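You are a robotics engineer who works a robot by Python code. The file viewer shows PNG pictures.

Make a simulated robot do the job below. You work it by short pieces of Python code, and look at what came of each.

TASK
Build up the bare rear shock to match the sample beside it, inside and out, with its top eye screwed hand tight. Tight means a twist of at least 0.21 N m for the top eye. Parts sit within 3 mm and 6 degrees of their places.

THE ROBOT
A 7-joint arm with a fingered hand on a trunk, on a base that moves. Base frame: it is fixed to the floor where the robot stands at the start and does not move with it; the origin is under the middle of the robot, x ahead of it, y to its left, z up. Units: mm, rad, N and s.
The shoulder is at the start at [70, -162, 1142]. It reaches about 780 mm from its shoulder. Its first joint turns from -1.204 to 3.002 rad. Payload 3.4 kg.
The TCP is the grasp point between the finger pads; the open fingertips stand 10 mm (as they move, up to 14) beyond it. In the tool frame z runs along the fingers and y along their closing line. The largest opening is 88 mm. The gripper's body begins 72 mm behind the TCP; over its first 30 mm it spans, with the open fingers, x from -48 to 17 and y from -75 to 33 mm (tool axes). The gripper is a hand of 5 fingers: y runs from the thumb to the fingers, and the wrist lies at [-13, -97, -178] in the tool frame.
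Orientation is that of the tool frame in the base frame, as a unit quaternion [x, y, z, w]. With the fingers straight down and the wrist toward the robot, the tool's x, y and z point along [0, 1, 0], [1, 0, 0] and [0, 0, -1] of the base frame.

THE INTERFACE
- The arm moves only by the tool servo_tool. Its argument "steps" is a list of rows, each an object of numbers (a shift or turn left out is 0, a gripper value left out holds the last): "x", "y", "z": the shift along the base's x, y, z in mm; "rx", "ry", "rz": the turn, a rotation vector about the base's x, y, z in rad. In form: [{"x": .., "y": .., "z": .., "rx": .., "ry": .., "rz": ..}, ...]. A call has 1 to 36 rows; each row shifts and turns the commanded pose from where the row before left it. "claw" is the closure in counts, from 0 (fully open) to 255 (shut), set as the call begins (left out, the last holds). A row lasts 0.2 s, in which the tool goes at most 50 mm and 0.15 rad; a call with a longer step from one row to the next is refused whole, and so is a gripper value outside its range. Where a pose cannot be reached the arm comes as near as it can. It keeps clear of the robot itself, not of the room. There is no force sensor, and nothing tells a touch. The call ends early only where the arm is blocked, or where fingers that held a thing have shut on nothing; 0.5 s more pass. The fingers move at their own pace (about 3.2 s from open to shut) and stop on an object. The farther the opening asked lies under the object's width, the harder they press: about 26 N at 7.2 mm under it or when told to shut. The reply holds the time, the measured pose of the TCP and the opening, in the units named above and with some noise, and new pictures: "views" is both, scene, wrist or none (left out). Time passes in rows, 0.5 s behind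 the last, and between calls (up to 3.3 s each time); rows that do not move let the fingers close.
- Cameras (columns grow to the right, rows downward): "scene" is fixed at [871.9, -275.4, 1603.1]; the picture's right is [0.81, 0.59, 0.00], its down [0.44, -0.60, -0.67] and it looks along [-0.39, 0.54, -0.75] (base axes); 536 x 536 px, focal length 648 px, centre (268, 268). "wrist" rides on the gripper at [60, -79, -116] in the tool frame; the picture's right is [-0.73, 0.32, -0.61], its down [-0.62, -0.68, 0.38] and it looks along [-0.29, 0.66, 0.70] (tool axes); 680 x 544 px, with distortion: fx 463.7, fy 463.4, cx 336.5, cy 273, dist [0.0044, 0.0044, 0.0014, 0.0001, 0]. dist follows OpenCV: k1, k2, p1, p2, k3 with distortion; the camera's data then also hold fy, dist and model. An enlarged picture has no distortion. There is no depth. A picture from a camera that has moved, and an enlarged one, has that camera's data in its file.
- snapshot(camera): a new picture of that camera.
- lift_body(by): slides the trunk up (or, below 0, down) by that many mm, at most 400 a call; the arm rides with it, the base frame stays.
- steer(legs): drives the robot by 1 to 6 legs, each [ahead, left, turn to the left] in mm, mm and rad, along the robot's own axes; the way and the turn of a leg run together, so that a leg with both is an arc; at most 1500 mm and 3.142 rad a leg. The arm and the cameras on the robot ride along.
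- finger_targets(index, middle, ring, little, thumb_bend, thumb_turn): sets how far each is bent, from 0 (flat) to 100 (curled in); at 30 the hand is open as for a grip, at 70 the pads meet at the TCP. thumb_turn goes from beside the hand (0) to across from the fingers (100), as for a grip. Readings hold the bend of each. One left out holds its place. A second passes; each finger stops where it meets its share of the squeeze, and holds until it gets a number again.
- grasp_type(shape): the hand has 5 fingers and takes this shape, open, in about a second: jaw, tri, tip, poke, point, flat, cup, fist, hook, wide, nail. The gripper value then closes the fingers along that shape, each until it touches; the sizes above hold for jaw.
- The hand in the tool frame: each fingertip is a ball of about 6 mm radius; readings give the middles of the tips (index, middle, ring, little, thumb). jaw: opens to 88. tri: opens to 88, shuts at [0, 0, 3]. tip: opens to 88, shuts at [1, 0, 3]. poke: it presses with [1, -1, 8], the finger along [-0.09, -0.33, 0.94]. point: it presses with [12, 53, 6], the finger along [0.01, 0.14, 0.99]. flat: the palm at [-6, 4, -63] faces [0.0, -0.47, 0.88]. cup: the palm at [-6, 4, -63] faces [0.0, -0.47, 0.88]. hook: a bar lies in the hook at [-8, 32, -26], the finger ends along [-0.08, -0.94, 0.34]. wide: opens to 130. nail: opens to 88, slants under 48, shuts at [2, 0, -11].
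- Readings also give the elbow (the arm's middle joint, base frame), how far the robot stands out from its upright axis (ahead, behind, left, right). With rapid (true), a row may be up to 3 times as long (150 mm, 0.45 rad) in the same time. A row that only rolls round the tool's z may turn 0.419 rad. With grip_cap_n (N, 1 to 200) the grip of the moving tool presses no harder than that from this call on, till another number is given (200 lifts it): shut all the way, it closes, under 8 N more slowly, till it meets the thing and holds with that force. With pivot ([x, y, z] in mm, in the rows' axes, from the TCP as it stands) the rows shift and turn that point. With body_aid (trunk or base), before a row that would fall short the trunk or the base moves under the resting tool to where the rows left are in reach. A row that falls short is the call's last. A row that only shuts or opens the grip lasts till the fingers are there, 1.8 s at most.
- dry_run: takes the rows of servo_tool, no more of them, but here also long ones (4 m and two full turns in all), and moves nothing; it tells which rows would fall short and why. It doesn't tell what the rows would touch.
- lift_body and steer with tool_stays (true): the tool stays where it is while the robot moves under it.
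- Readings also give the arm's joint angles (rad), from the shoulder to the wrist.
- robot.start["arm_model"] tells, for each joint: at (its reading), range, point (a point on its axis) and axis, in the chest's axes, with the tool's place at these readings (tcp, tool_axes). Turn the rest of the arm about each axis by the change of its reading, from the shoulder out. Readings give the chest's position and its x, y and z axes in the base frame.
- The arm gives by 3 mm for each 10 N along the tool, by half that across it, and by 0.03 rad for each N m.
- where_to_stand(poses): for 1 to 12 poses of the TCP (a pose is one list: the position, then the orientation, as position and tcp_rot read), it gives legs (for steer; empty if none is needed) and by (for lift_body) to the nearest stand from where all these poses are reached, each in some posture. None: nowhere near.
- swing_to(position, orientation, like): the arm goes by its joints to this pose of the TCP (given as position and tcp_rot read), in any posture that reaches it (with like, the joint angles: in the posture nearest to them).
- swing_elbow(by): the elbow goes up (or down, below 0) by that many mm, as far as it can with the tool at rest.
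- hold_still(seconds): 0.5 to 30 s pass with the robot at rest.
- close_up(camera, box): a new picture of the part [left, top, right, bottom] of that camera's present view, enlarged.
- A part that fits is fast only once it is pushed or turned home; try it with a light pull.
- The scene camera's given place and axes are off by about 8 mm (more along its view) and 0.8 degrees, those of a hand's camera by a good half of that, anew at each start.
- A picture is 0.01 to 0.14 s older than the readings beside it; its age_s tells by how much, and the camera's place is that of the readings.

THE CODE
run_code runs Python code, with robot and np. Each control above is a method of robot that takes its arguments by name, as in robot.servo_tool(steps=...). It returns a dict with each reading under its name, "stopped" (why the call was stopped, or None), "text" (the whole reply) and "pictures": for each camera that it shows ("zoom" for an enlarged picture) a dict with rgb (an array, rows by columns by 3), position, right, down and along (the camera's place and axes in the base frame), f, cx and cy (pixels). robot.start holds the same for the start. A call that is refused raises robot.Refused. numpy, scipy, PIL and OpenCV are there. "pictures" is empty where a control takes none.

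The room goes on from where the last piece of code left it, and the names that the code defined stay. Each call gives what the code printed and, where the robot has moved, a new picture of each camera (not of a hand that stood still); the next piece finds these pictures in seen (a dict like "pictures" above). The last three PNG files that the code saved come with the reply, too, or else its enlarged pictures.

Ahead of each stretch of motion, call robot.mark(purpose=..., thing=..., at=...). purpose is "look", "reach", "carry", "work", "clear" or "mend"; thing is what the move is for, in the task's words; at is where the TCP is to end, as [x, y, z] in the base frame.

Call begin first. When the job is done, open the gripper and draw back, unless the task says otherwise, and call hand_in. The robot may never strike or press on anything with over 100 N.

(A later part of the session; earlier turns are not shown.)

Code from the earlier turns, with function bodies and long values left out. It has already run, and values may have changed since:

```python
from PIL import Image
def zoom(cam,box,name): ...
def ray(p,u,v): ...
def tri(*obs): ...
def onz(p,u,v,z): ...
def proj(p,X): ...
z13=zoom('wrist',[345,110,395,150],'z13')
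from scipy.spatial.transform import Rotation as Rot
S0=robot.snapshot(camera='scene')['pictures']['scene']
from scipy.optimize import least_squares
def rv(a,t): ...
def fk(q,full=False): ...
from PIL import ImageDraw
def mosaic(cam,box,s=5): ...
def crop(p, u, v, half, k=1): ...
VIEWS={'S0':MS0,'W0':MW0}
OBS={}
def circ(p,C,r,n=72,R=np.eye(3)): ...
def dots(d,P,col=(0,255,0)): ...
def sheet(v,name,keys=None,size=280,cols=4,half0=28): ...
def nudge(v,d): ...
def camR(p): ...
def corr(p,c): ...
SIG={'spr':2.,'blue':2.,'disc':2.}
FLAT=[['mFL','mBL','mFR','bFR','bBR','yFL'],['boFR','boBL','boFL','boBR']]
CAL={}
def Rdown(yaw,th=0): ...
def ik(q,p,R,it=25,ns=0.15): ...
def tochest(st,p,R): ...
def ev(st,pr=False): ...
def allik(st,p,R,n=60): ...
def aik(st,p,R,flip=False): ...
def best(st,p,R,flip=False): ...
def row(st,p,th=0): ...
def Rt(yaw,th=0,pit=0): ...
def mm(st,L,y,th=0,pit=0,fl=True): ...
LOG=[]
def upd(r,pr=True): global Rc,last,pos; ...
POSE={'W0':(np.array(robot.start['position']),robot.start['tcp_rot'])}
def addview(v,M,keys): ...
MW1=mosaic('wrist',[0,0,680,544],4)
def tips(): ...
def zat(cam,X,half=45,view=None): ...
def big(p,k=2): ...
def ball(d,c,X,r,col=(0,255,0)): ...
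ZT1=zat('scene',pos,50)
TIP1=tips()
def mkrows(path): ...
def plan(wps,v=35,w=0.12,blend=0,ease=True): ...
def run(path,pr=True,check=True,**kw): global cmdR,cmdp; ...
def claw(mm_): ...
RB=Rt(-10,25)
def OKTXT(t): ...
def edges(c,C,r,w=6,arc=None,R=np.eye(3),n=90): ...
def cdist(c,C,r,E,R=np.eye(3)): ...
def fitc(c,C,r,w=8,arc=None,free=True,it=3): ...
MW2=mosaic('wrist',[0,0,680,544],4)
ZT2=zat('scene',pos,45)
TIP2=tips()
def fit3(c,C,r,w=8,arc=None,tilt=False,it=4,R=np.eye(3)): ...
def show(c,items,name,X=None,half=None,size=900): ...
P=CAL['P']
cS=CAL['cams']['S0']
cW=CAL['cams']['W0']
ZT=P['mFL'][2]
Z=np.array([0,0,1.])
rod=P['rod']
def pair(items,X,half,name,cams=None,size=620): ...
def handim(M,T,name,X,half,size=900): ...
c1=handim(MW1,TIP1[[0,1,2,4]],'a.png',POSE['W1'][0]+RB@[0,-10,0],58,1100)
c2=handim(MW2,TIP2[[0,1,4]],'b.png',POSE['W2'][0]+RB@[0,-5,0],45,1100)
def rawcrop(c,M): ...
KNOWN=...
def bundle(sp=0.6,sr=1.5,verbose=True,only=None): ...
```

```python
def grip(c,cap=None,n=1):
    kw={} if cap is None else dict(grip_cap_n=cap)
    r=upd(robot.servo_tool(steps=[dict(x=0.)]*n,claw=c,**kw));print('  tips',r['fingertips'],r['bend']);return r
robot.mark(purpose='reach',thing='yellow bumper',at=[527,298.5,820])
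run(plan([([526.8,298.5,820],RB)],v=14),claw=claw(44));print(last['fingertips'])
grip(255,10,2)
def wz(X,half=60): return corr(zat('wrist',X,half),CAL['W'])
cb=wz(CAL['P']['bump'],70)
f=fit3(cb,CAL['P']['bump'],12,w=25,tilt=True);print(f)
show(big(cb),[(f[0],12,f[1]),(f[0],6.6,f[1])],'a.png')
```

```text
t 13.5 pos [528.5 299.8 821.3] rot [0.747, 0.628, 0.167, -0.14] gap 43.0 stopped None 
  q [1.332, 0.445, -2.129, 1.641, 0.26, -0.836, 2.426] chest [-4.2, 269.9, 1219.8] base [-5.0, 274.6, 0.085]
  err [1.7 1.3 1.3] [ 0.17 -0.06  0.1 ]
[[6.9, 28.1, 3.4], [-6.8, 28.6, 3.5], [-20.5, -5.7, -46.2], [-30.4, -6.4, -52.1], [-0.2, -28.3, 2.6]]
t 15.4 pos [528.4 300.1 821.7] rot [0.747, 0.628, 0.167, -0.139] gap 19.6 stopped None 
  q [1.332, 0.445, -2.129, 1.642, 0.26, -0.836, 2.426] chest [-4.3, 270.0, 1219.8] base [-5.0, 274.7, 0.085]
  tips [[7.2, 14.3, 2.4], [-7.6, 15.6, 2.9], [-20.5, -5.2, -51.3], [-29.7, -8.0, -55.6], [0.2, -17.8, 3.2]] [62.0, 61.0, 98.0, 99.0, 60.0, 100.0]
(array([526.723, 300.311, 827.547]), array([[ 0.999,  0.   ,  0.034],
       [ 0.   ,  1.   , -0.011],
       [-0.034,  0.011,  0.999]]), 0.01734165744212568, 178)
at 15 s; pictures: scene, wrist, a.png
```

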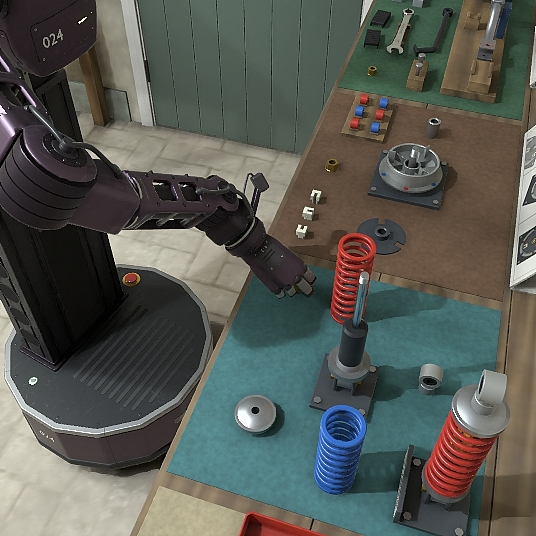

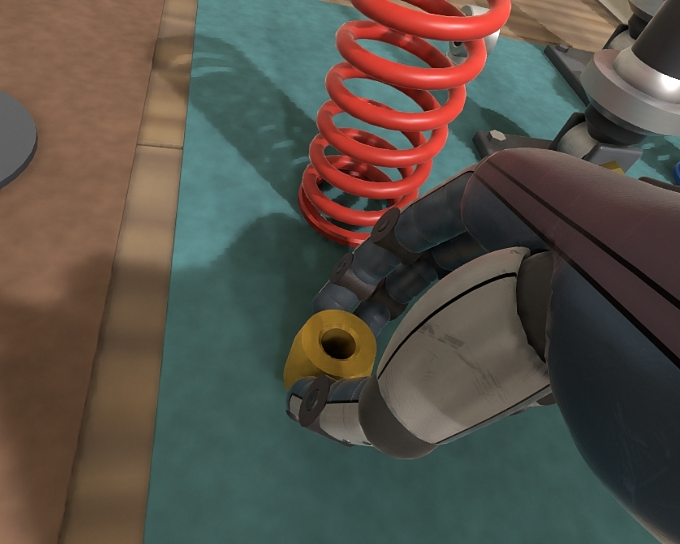

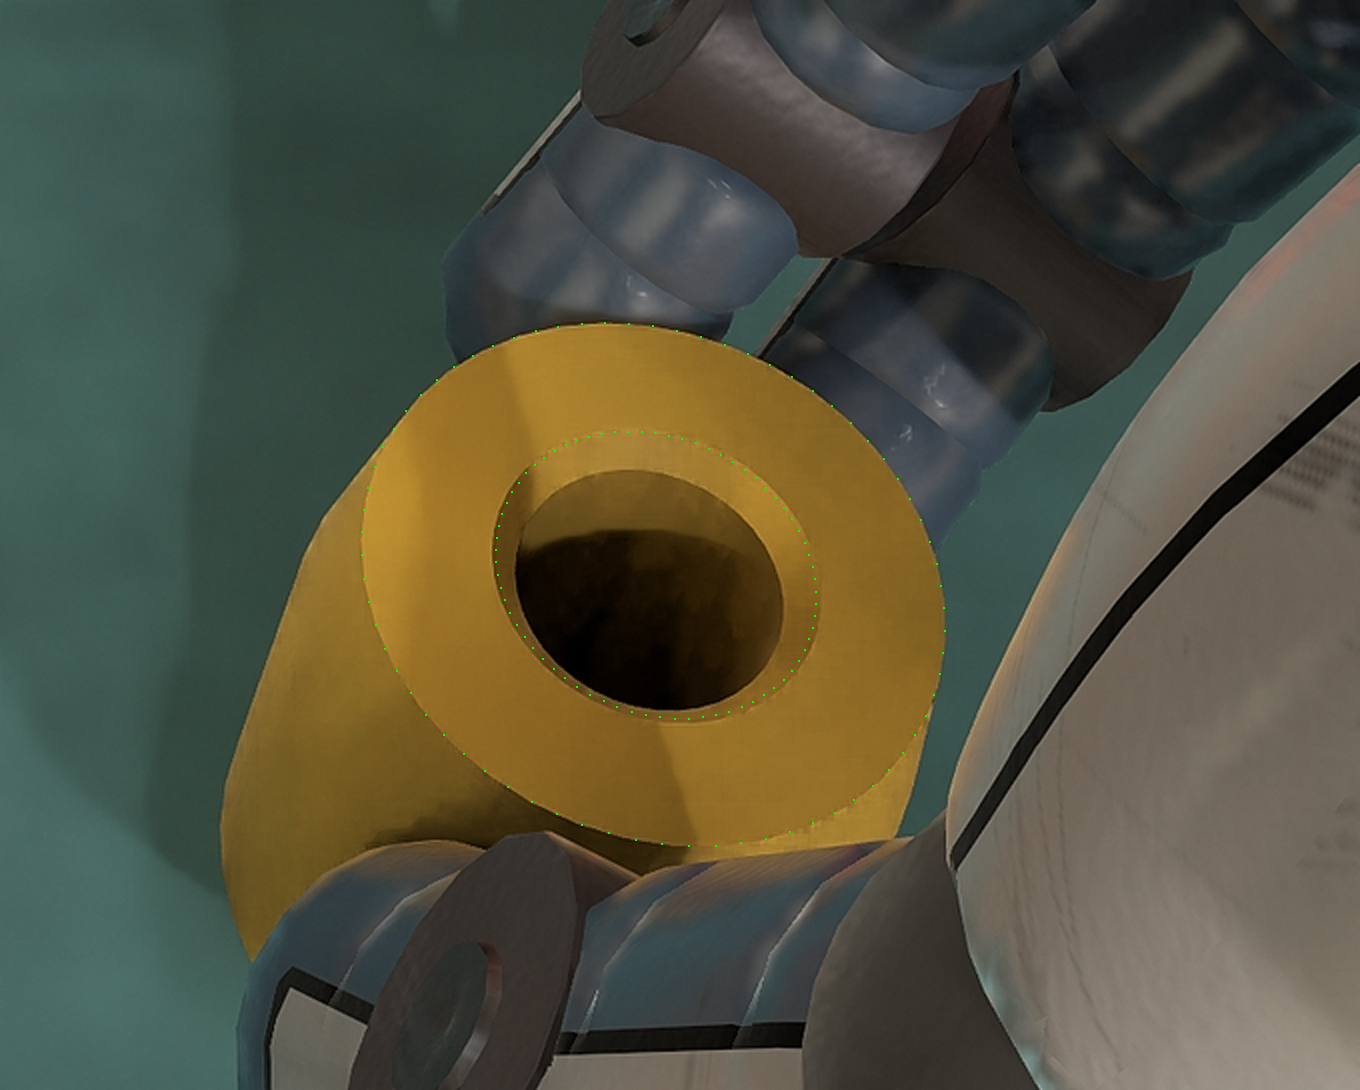

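```python
robot.mark(purpose='carry',thing='yellow bumper',at=[684,186,971])
RB2=f[1].T@RB
run(plan([([525,298,900],RB),([540,285,1020],RB),([620,230,1090],RB2),([683,185,1079],RB2)],v=36,blend=2))
print(last['fingertips'])
MW3=mosaic('wrist',[0,0,680,544],4)
Image.fromarray(MW3['rgb']).resize((1360,1088),Image.LANCZOS).save('a.png')
Image.fromarray(big(zat('scene',CAL['P']['rod'],45))['rgb']).save('b.png')
```

```text
t 17.2 pos [ 543.7  283.9 1003.8] rot [0.747, 0.628, 0.167, -0.14] gap 2.6 stopped stopped in row 7: the held thing left the tool; the commanded pose is now the measured one 
  q [1.81, 0.583, -2.103, 1.936, 0.757, -0.894, 2.178] chest [-4.5, 269.4, 1219.7] base [-5.0, 274.6, 0.085]
  err [-139.3   98.9  -75.2] [0.82 1.89 0.1 ]
clock: 17.2
position: [543.7, 283.9, 1003.8]
tcp_rot: [0.747, 0.628, 0.167, -0.14]
finger_gap: 2.6
shape: tri
bend: [69.0, 70.0, 95.0, 96.0, 68.0, 100.0]
fingertips: [[8.7, 7.3, 2.1], [-7.4, 5.2, 3.0], [-20.5, -5.8, -45.6], [-29.9, -7.1, -52.1], [0.0, -8.9, 2.6]]
joint angles: [1.81, 0.583, -2.103, 1.936, 0.757, -0.894, 2.178]
elbow: [357.1, -10.9, 1268.9]
joints allow a turn about the tool's z of: [2.094, -2.618]
trunk travel left (down, up): [-706.0, 234.0]
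robot x, y, heading: [-5.0, 274.6, 0.085]
stands out: [583.0, 261.0, 261.0, 384.0]
chest position: [-4.5, 269.4, 1219.7]
chest axes: [[0.9963, 0.086, -0.0007], [-0.086, 0.9963, 0.0016], [0.0008, -0.0016, 1.0]]
stopped in row 7: the held thing left the tool; the commanded pose is now the measured one
Traceback (most recent call last):
  File "code27", line 4, in <module>
    run(plan([([525,298,900],RB),([540,285,1020],RB),([620,230,1090],RB2),([683,185,1079],RB2)],v=36,blend=2))
    ~~~^^^^^^^^^^^^^^^^^^^^^^^^^^^^^^^^^^^^^^^^^^^^^^^^^^^^^^^^^^^^^^^^^^^^^^^^^^^^^^^^^^^^^^^^^^^^^^^^^^^^^^^
  File "code21", line 29, in run
    if r['stopped']: print(r['text']);raise RuntimeError('stopped')
                                      ^^^^^^^^^^^^^^^^^^^^^^^^^^^^^
RuntimeError: stopped
at 17 s; pictures: scene, wrist
```

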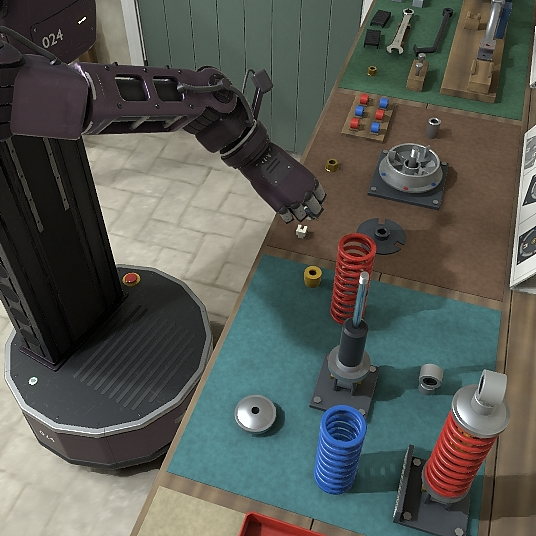

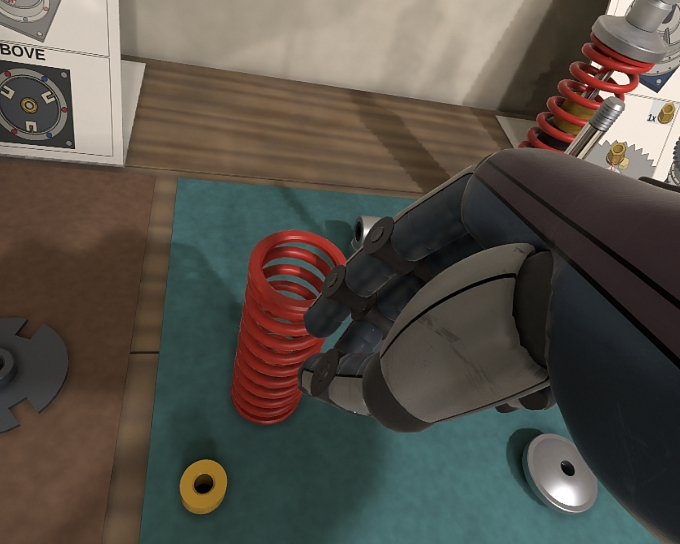

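```python
cmdp,cmdR=pos.copy(),Rc.copy()
B=onz(corr(S0,CAL['S']),313,272,827.5);print(B)
cs=corr(zat('scene',B,45),CAL['S']);cw=wz(B,50)
for c in(cs,cw): print(fitc(c,B,12,w=14))
pair([],B-10*Z,30,'a.png',(cs,cw))
MW3=mosaic('wrist',[0,0,680,544],4)
Image.fromarray(MW3['rgb']).resize((1360,1088),Image.LANCZOS).save('b.png')
```

```text
[538.358 323.448 827.5  ]
(array([538.914, 322.751, 827.5  ]), np.float64(13.491478529562002), 0.03855622917696433, 89)
(array([539.461, 322.751, 827.5  ]), np.float64(13.521662684797047), 0.012480128574106075, 90)
at 17 s; pictures: a.png, b.png
```

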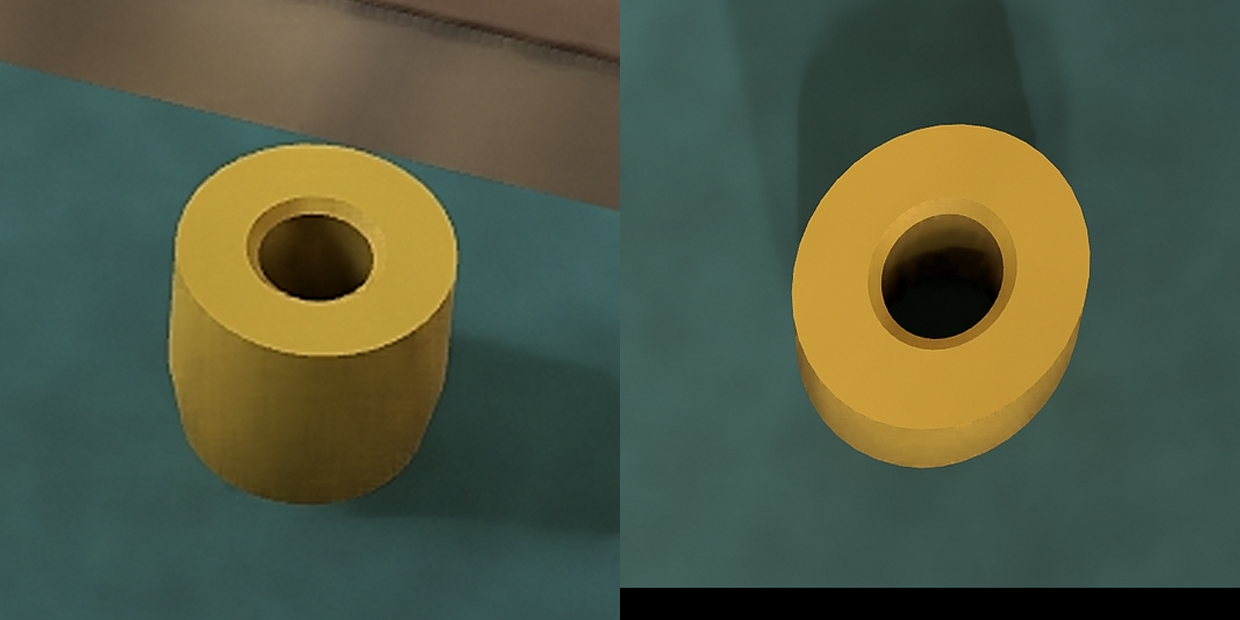

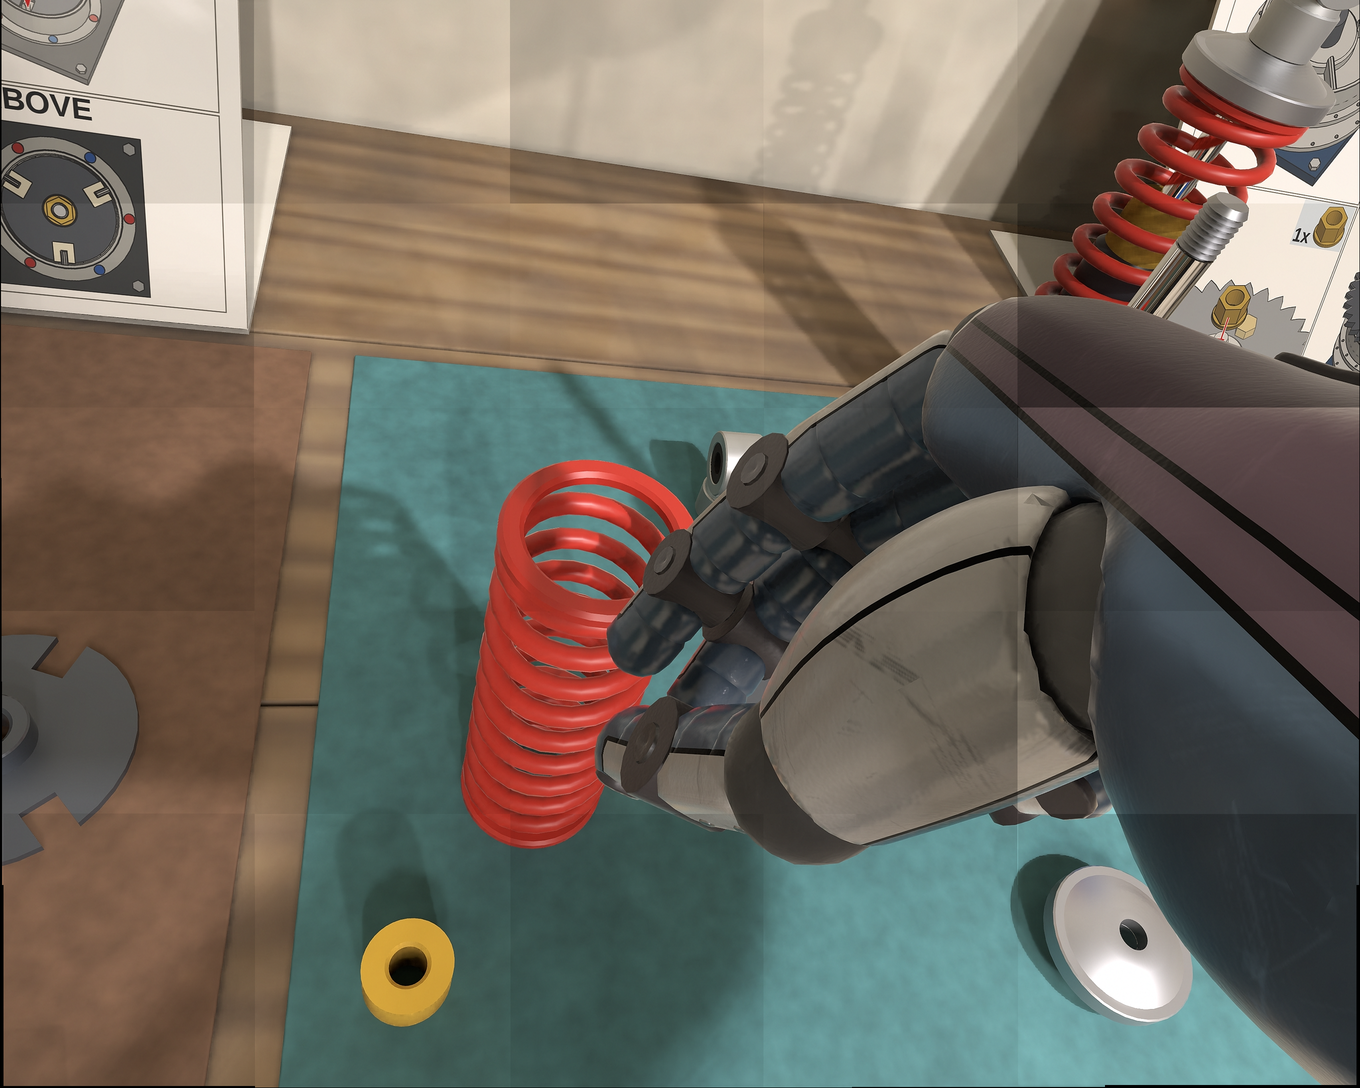

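```python
g=LOG[-2];print(g['clock'],g['fingertips'])
Rg=Rot.from_quat(g['tcp_rot']).as_matrix();Tg=np.array(g['position'])+np.array(g['fingertips'])@Rg.T
c=big(cb);c['rgb']=(255*(c['rgb']/255.)**0.65).astype(np.uint8);I=Image.fromarray(c['rgb']);d=ImageDraw.Draw(I)
for X in Tg[[0,1,4]]:ball(d,c,X,6)
print(Tg)
for h,r_ in((0,12),(6,13.5),(24,13.5)):dots(d,circ(c,f[0]-h*f[1][:,2],r_,72,f[1]),(255,0,255))
I.save('a.png')
addview('W3',MW3,['mBL','bBR','cap','rod','spr'])
sheet('W3','b.png',cols=5,half0=35)
c3=corr(MW3,CAL['W']);cW=CAL['cams']['W0'];cS=CAL['cams']['S0']
SB=tri((corr(z13,CAL['W']),384,232),(c3,1165*2,212*2));print(SB)
SC=tri((cS,992*2,840*2),(cW,996*2,159*2));print(SC)
pair([],SB[0]-10*Z,32,'c.png',(cW,c3))
```

```text
15.4 [[7.2, 14.3, 2.4], [-7.6, 15.6, 2.9], [-20.5, -5.2, -51.3], [-29.7, -8.0, -55.6], [0.2, -17.8, 3.2]]
[[543.783 305.062 822.611]
 [542.805 291.843 815.882]
 [516.253 261.284 859.446]
 [511.746 251.763 859.431]
 [511.137 304.681 818.85 ]]
(array([857.6, 114.9, 973.5]), [2.2, 2.2])
(array([ 857.7,  115.3, 1031.1]), [1.1, 1.1])
at 17 s; pictures: a.png, b.png, c.png
```

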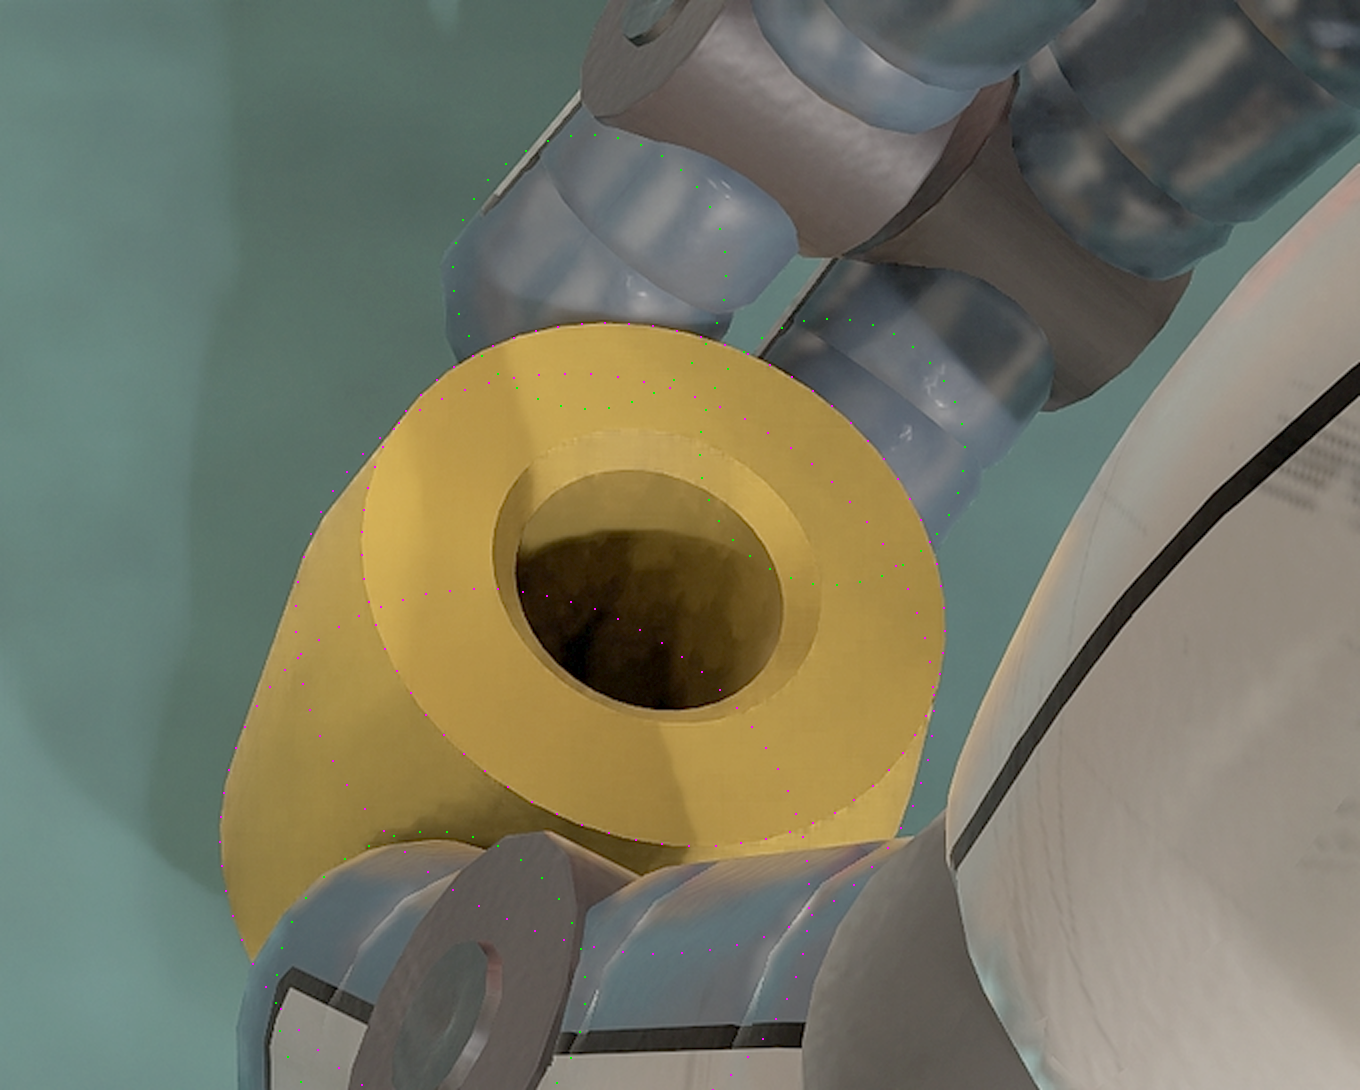

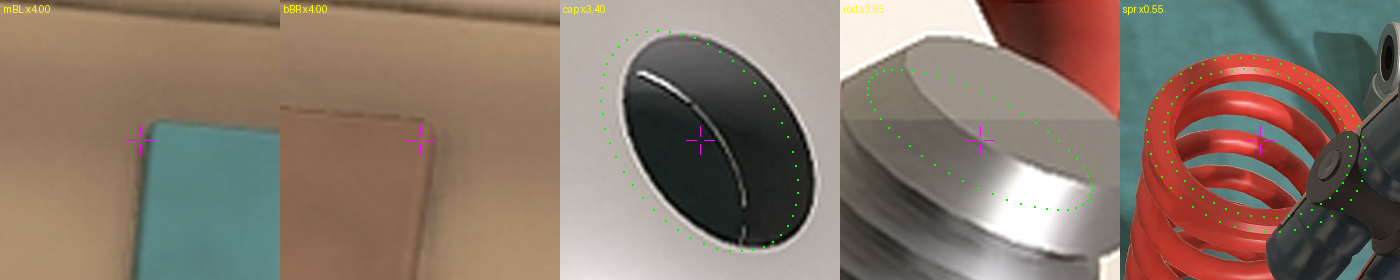

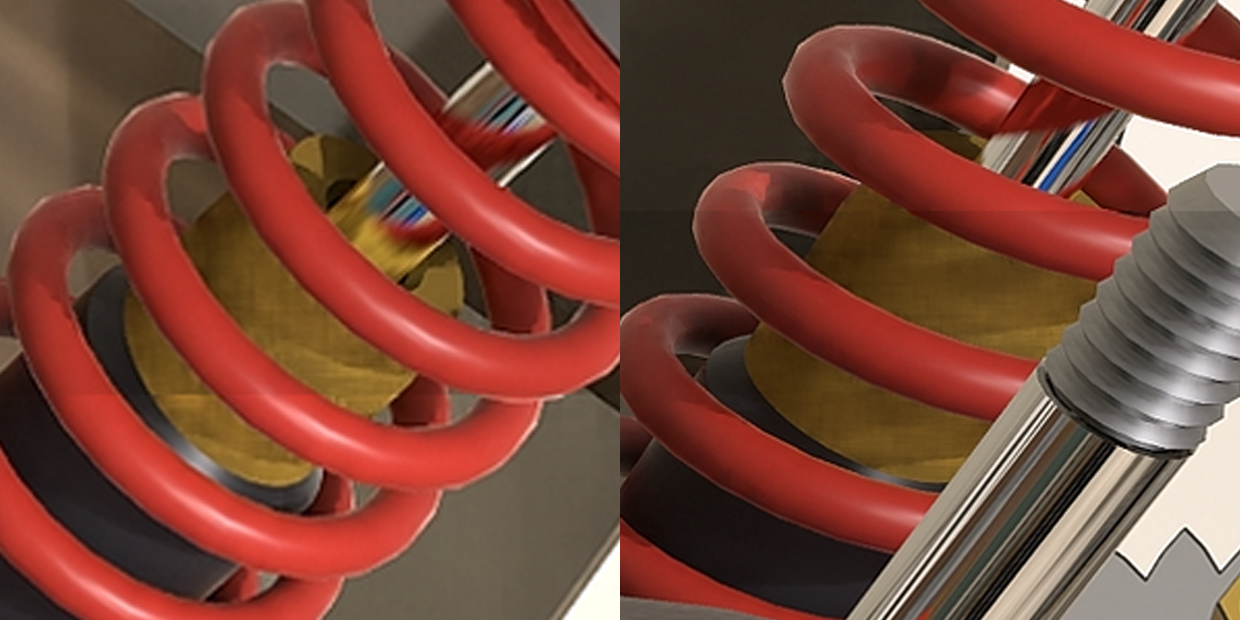

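```python
nudge('W3',dict(mBL=(10,-19,4),bBR=(12,-20,4),cap=(19,1,3.4),rod=(38,-33,3.65),spr=(0,-4,.55)))
bundle(only=['bump','rod','spr','cap','mFL'])
p2=POSE['W2'][0];R2=Rot.from_quat(POSE['W2'][1]).as_matrix();c=big(corr(ZT2,CAL['S']))
for n,uv in(('littlePIP',(345,748)),('ringPIP',(495,722)),('littleMCP',(280,665)),('midMCP',(550,520)),('midPIP',(745,705))):
    o,d_=ray(c,*uv);o=R2.T@(o-p2);d_=R2.T@d_
    print(n,[(o+d_*(x-o[0])/d_[0]).round() for x in(-42,-36,-24,-8)])
stA=(-4.5,269.6,0.086,1219.7)
for p in([539,323,817],[555,215,817]):
    print(p)
    for y in(-10,5,18,35,50):
        print(y,[ (th,round(float(best(stA,p,Rt(y,th),True)[0]),2),best(stA,p,Rt(y,th),True)[1][[4,5,6,7]].round(1).tolist()) for th in(-55,-25,0,35)])
print([ (y,best(stA,[683,186,1000],Rt(y,35),True)) for y in(-25,-10,5,18)])
Image.fromarray(big(zat('scene',pos+Rc@[0,-40,-70],75))['rgb']).save('a.png')
```

```text
chi2 36.361227700026625 dof 78
S [ 5.078 -4.615  9.449 -7.779  4.686  0.349] [2.069 1.355 1.759 1.213 2.122 1.886]
W [-0.72   2.623  1.8   -3.806 -9.029  0.375] [0.566 0.616 0.945 1.667 1.536 2.123]
W0 [-0.172 -0.093  0.258 -0.174 -0.328  1.176]
W1 [-0.367 -0.314 -1.177  0.778  0.927 -0.045]
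W2 [ 0.79   0.073  0.175 -0.332  0.395 -0.062]
W3 [-0.117  0.498  0.6   -0.314 -1.334 -1.029]
bump [528.1 299.3 827.9] [0.7 0.6 1.1] {'S0': 0.1, 'W0': 0.2, 'W1': 0.2, 'W2': 0.2}
cap [609.   74.8 826. ] [1.  0.8 1.1] {'S0': 0.2, 'W0': 0.1, 'W1': 0.1, 'W3': 0.1}
mFL [438.5 327.  803.7] [0.8 0.7 1.1] {'S0': 0.1, 'W0': 0.2}
rod [ 682.6  186.1 1049.2] [0.9 0.7 0.9] {'S0': 0.5, 'W0': 0.3, 'W3': 0.1}
spr [615.8 302.7 953.2] [0.8 0.7 1. ] {'S0': 0.3, 'W0': 1.4, 'W1': 2.1, 'W3': 2.0}
littlePIP [array([-42.,  26., -59.]), array([-36.,  -0.,  -8.]), array([-24., -51.,  94.]), array([  -8., -120.,  230.])]
ringPIP [array([ -42.,   87., -157.]), array([ -36.,   65., -113.]), array([-24.,  21., -23.]), array([ -8., -37.,  96.])]
littleMCP [array([-42.,  25., -85.]), array([-36.,  -0., -36.]), array([-24., -52.,  63.]), array([  -8., -120.,  194.])]
midMCP [array([ -42.,  140., -283.]), array([ -36.,  121., -246.]), array([ -24.,   84., -172.]), array([ -8.,  34., -74.])]
midPIP [array([ -42.,  156., -264.]), array([ -36.,  139., -227.]), array([ -24.,  104., -151.]), array([ -8.,  57., -49.])]
[539, 323, 817]
Traceback (most recent call last):
  File "code30", line 12, in <module>
    print(y,[ (th,round(float(best(stA,p,Rt(y,th),True)[0]),2),best(stA,p,Rt(y,th),True)[1][[4,5,6,7]].round(1).tolist()) for th in(-55,-25,0,35)])
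                                                               ~~~~~~~~~~~~~~~~~~~~~~~~~~~~^^^^^^^^^^^
TypeError: 'NoneType' object is not subscriptable
at 17 s; pictures: none, as the robot has not moved
```

```python
def bs(st,p,R):
    m,q=best(st,p,R,True)
    return '      -          ' if q is None else '%5.2f %s'%(m,q[[3,4,5,6,7]].round(1).tolist())
for p in([539,323,817],[555,215,817],[560,160,817]):
    print(p)
    for y in(-10,5,18,35,50,65):
        print(y,' | '.join(bs(stA,p,Rt(y,th)) for th in(-55,-25,0,35)))
for y in(-25,-10,5,18):print(y,bs(stA,[683,186,1000],Rt(y,35)))
Image.fromarray(big(zat('scene',pos+Rc@[0,-40,-70],75))['rgb']).save('a.png')
```

```text
[539, 323, 817]
-10       -           |  0.16 [1.0, 1.2, -1.3, 1.7, 128.0] |  0.34 [1.4, 0.8, -1.1, 2.0, 116.0] |  0.68 [1.5, 0.1, -0.7, 2.3, 92.0]
5 -0.03 [0.5, 0.9, -1.4, 1.1, 120.0] |  0.22 [1.2, 0.9, -1.2, 1.6, 124.0] |  0.44 [1.4, 0.6, -0.9, 1.8, 112.0] |  0.94 [1.4, 0.5, -0.5, 1.6, 84.0]
18  0.08 [0.9, -1.0, -1.3, 0.3, 4.0] |  0.28 [1.3, 0.7, -1.1, 1.5, 120.0] |  0.57 [1.5, 0.6, -0.8, 1.5, 104.0] |  0.92 [1.3, 1.1, -0.3, 0.9, 88.0]
35  0.26 [1.3, -0.9, -1.2, 0.1, 12.0] |  0.39 [1.5, 0.5, -1.0, 1.3, 112.0] |  0.73 [1.4, 0.7, -0.7, 1.0, 96.0] |  0.76 [1.1, 1.8, -0.6, -0.1, 72.0]
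50  0.42 [1.4, -0.7, -1.0, -0.1, 20.0] |  0.55 [1.5, 0.4, -0.9, 1.0, 104.0] |  0.82 [1.3, 1.0, -0.6, 0.4, 92.0] |  0.41 [0.7, 1.8, -1.0, -0.6, 60.0]
65  0.59 [1.5, -0.4, -0.8, -0.2, 32.0] |  0.72 [1.5, 0.4, -0.7, 0.5, 92.0] |  0.80 [1.2, 1.4, -0.6, -0.3, 88.0] |       -          
[555, 215, 817]
-10 -0.04 [0.6, 1.2, -1.5, 1.2, 136.0] |  0.20 [1.3, 1.0, -1.2, 1.7, 128.0] |  0.40 [1.5, 0.6, -1.0, 1.9, 116.0] |  0.91 [1.6, 0.2, -0.5, 2.1, 96.0]
5  0.09 [1.1, -1.1, -1.3, 0.3, 0.0] |  0.25 [1.4, 0.7, -1.2, 1.6, 124.0] |  0.55 [1.5, 0.5, -0.9, 1.6, 108.0] |  1.09 [1.4, 0.9, -0.3, 1.1, 88.0]
18  0.25 [1.3, -1.0, -1.1, 0.1, 0.0] |  0.32 [1.5, 0.5, -1.1, 1.4, 116.0] |  0.67 [1.5, 0.6, -0.7, 1.2, 100.0] |  0.95 [1.3, 1.7, -0.4, 0.1, 84.0]
35  0.41 [1.5, -0.7, -1.0, -0.1, 12.0] |  0.48 [1.6, 0.3, -0.9, 1.1, 108.0] |  0.83 [1.5, 0.8, -0.6, 0.6, 96.0] |  0.65 [0.9, 2.1, -0.7, -0.5, 84.0]
50  0.58 [1.6, -0.5, -0.8, -0.3, 20.0] |  0.68 [1.6, 0.3, -0.7, 0.7, 100.0] |  0.89 [1.4, 1.3, -0.5, -0.0, 96.0] |  0.18 [0.5, 1.8, -1.2, -0.9, 56.0]
65  0.76 [1.6, -0.2, -0.7, -0.5, 36.0] |  0.86 [1.6, 0.6, -0.6, 0.2, 92.0] |  0.84 [1.2, 1.8, -0.6, -0.7, 96.0] |       -          
[560, 160, 817]
-10 -0.01 [0.9, 1.1, -1.4, 1.3, 140.0] |  0.21 [1.4, 0.9, -1.2, 1.7, 128.0] |  0.46 [1.6, 0.6, -1.0, 1.8, 112.0] |  1.00 [1.5, 0.4, -0.4, 1.7, 92.0]
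5  0.17 [1.2, -1.0, -1.2, 0.2, 0.0] |  0.27 [1.5, 0.6, -1.1, 1.5, 120.0] |  0.60 [1.6, 0.5, -0.8, 1.4, 104.0] |  1.06 [1.4, 1.4, -0.3, 0.6, 88.0]
18  0.32 [1.4, -0.9, -1.1, -0.0, 4.0] |  0.38 [1.6, 0.4, -1.0, 1.4, 116.0] |  0.75 [1.5, 0.6, -0.7, 1.1, 100.0] |  0.87 [1.2, 1.9, -0.5, -0.2, 84.0]
35  0.50 [1.6, -0.6, -0.9, -0.2, 12.0] |  0.57 [1.6, 0.3, -0.8, 1.0, 108.0] |  0.88 [1.4, 1.0, -0.5, 0.4, 96.0] |  0.52 [0.8, 2.2, -0.9, -0.7, 84.0]
50  0.66 [1.6, -0.3, -0.7, -0.4, 24.0] |  0.78 [1.6, 0.4, -0.6, 0.6, 100.0] |  0.90 [1.3, 1.5, -0.5, -0.3, 96.0] |       -          
65  0.84 [1.7, -0.0, -0.6, -0.5, 44.0] |  0.94 [1.5, 0.7, -0.4, -0.0, 96.0] |  0.81 [1.2, 2.0, -0.6, -0.9, 100.0] |       -          
-25  0.73 [1.4, 0.9, -0.7, 1.9, 100.0]
-10  0.87 [1.3, 1.3, -0.5, 1.2, 96.0]
5  0.72 [1.0, 1.7, -0.7, 0.4, 84.0]
18  0.38 [0.7, 1.7, -1.0, -0.1, 60.0]
at 17 s; pictures: a.png
```

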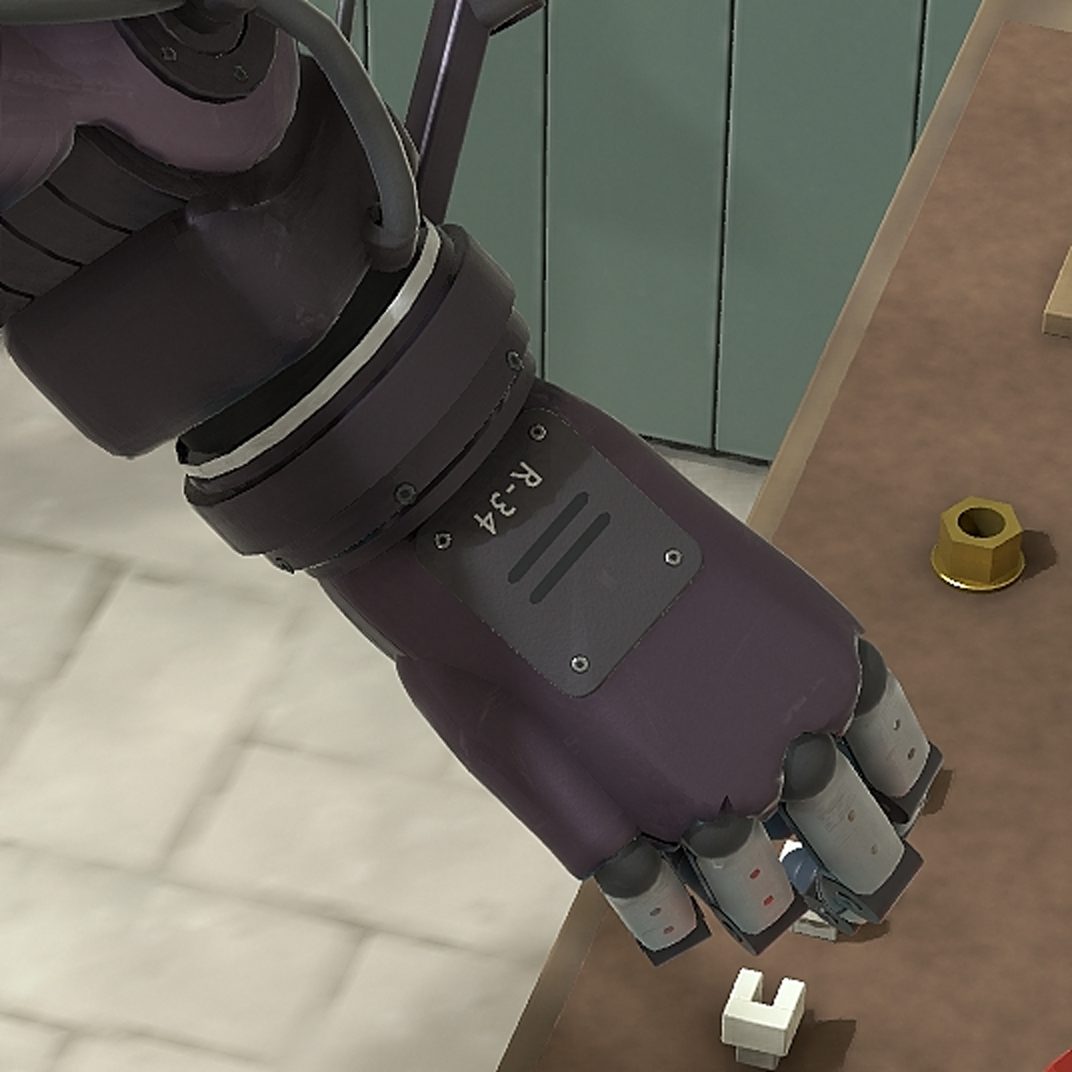

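```python
ZT=CAL['P']['mFL'][2]
B=np.array([539.2,322.7,ZT+13.5])
R1=Rt(35,-45);GP=np.array([0.8,0,3.0])
tgt=B-R1@GP
robot.mark(purpose='mend',thing='yellow bumper',at=list(map(float,tgt)))
upd(robot.grasp_type(shape='tip'));print(last['fingertips'])
path=plan([([518,312,935],Rt(22,-25)),(tgt+[-2,1,28],R1),(tgt,R1)],v=22,w=0.125,blend=1)
print(len(path))
run(path,claw=claw(44));print(last['fingertips'],last['elbow'])
def bumpfit(guess,r,R=np.eye(3),w=25,name='a.png',half=80,arc=None):
    c=wz(guess,half);f=fit3(c,guess,r,w=w,tilt=True,R=R,arc=arc);c=big(c)
    c['rgb']=(255*(c['rgb']/255.)**0.75).astype(np.uint8)
    I=show(c,[(f[0],r,f[1]),(f[0],6.7,f[1])],None);d=ImageDraw.Draw(I)
    for X in tips()[[0,4]]:ball(d,c,X,6,(255,0,255))
    if name:I.save(name)
    print('face',f[0].round(2),'n',f[1][:,2],'res',round(f[2],3),f[3],'| tool: face',(Rc.T@(f[0]-pos)).round(2),'n',(Rc.T@f[1][:,2]),'mid',(Rc.T@(f[0]-12*f[1][:,2]-pos)).round(2))
    return f
f=bumpfit(np.r_[B[:2],ZT+24],13.5)
```

```text
t 18.1 pos [ 544.1  284.3 1003.3] rot [0.747, 0.628, 0.167, -0.14] gap 82.2 stopped None 
  q [1.808, 0.581, -2.103, 1.934, 0.756, -0.894, 2.178] chest [-4.2, 269.7, 1219.7] base [-5.0, 274.6, 0.085]
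[[3.2, 48.0, 3.7], [-7.3, -3.6, -38.9], [-20.5, -5.8, -45.6], [-29.9, -7.1, -52.1], [-0.3, -48.8, 1.9]]
16
t 21.8 pos [536.7 326.4 820.1] rot [0.425, 0.821, -0.176, 0.339] gap 43.8 stopped None 
  q [1.316, -0.005, -2.236, 1.367, 0.412, -1.319, 1.21] chest [-3.3, 271.8, 1219.2] base [-5.0, 274.6, 0.085]
  err [-1.6  2.4  0.2] [0.06 0.1  0.24]
[[-0.8, 28.5, 2.2], [-7.4, -3.6, -39.1], [-20.5, -5.8, -45.6], [-31.0, -7.1, -51.6], [-0.3, -28.5, 2.9]] [366.2, 166.5, 1122.9]
face [528.11 326.57 829.83] n [-0.044 -0.07   0.997] res 0.509 123 | tool: face [ -3.25  -6.92 -10.49] n [-0.726 -0.077 -0.684] mid [ 5.45 -6.   -2.29]
at 22 s; pictures: scene, wrist, a.png
```

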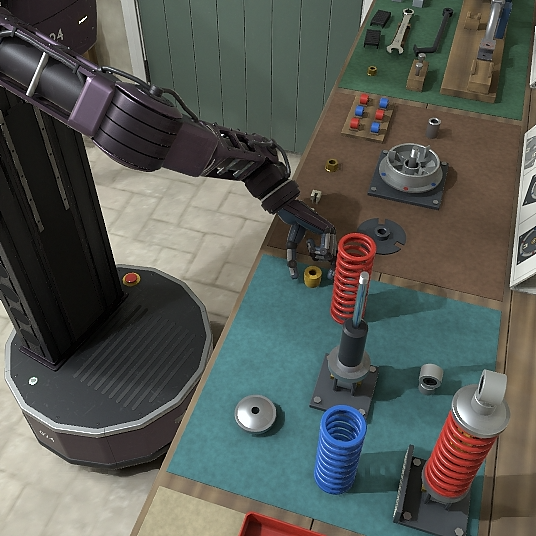

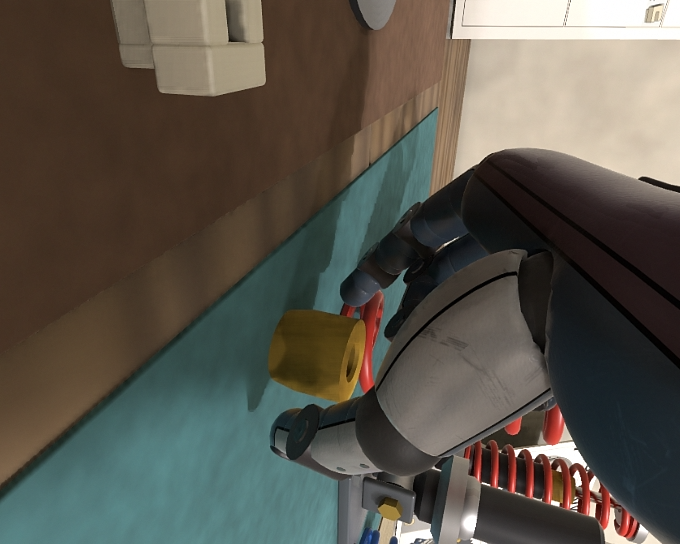

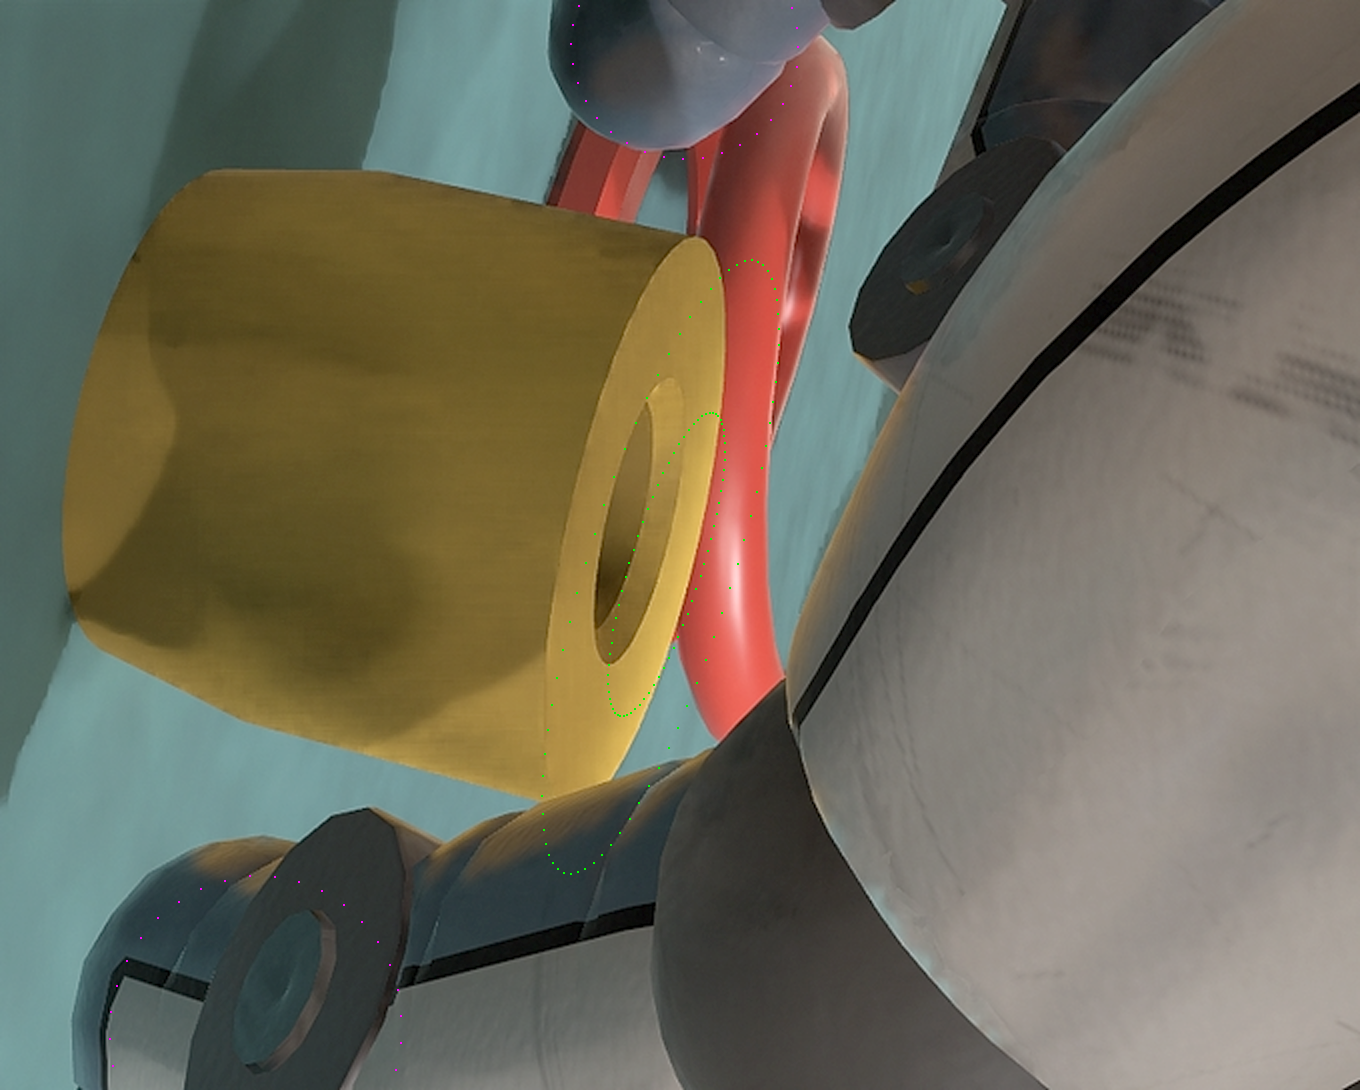

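```python
MW4=mosaic('wrist',[0,0,680,544],4)
cw=wz(np.r_[B[:2],ZT+24],80);cs=corr(zat('scene',B+10*Z,45),CAL['S'])
fs=fitc(cs,np.r_[B[:2],ZT+24],13.5);print(fs)
g=tri((cw,318,260),(cs,*proj(cs,fs[0])[0]));print(g)
o,d_=ray(cw,318,260);f=bumpfit(o+d_*np.linalg.norm(g[0]-o),13.5,w=8)
c=big(cs);I=Image.fromarray(c['rgb']);d=ImageDraw.Draw(I)
for X in tips()[[0,4]]:ball(d,c,X,6)
I.save('b.png');print(tips()[[0,4]])
addview('W4',MW4,['mBL','bBR']);sheet('W4','c.png',half0=50,cols=2)
```

```text
(array([538.896, 322.8  , 827.673]), np.float64(13.482512571739012), 0.06707992494100967, 89)
(array([538. , 324.2, 825.7]), [0.1, 0.1])
face [539.35 323.59 825.51] n [-0.001 -0.001  1.   ] res 0.003 179 | tool: face [-6.53  0.54 -1.14] n [-0.706 -0.002 -0.708] mid [1.94 0.56 7.36]
[[561.199 341.114 819.082]
 [514.726 308.108 818.281]]
at 22 s; pictures: a.png, b.png, c.png
```

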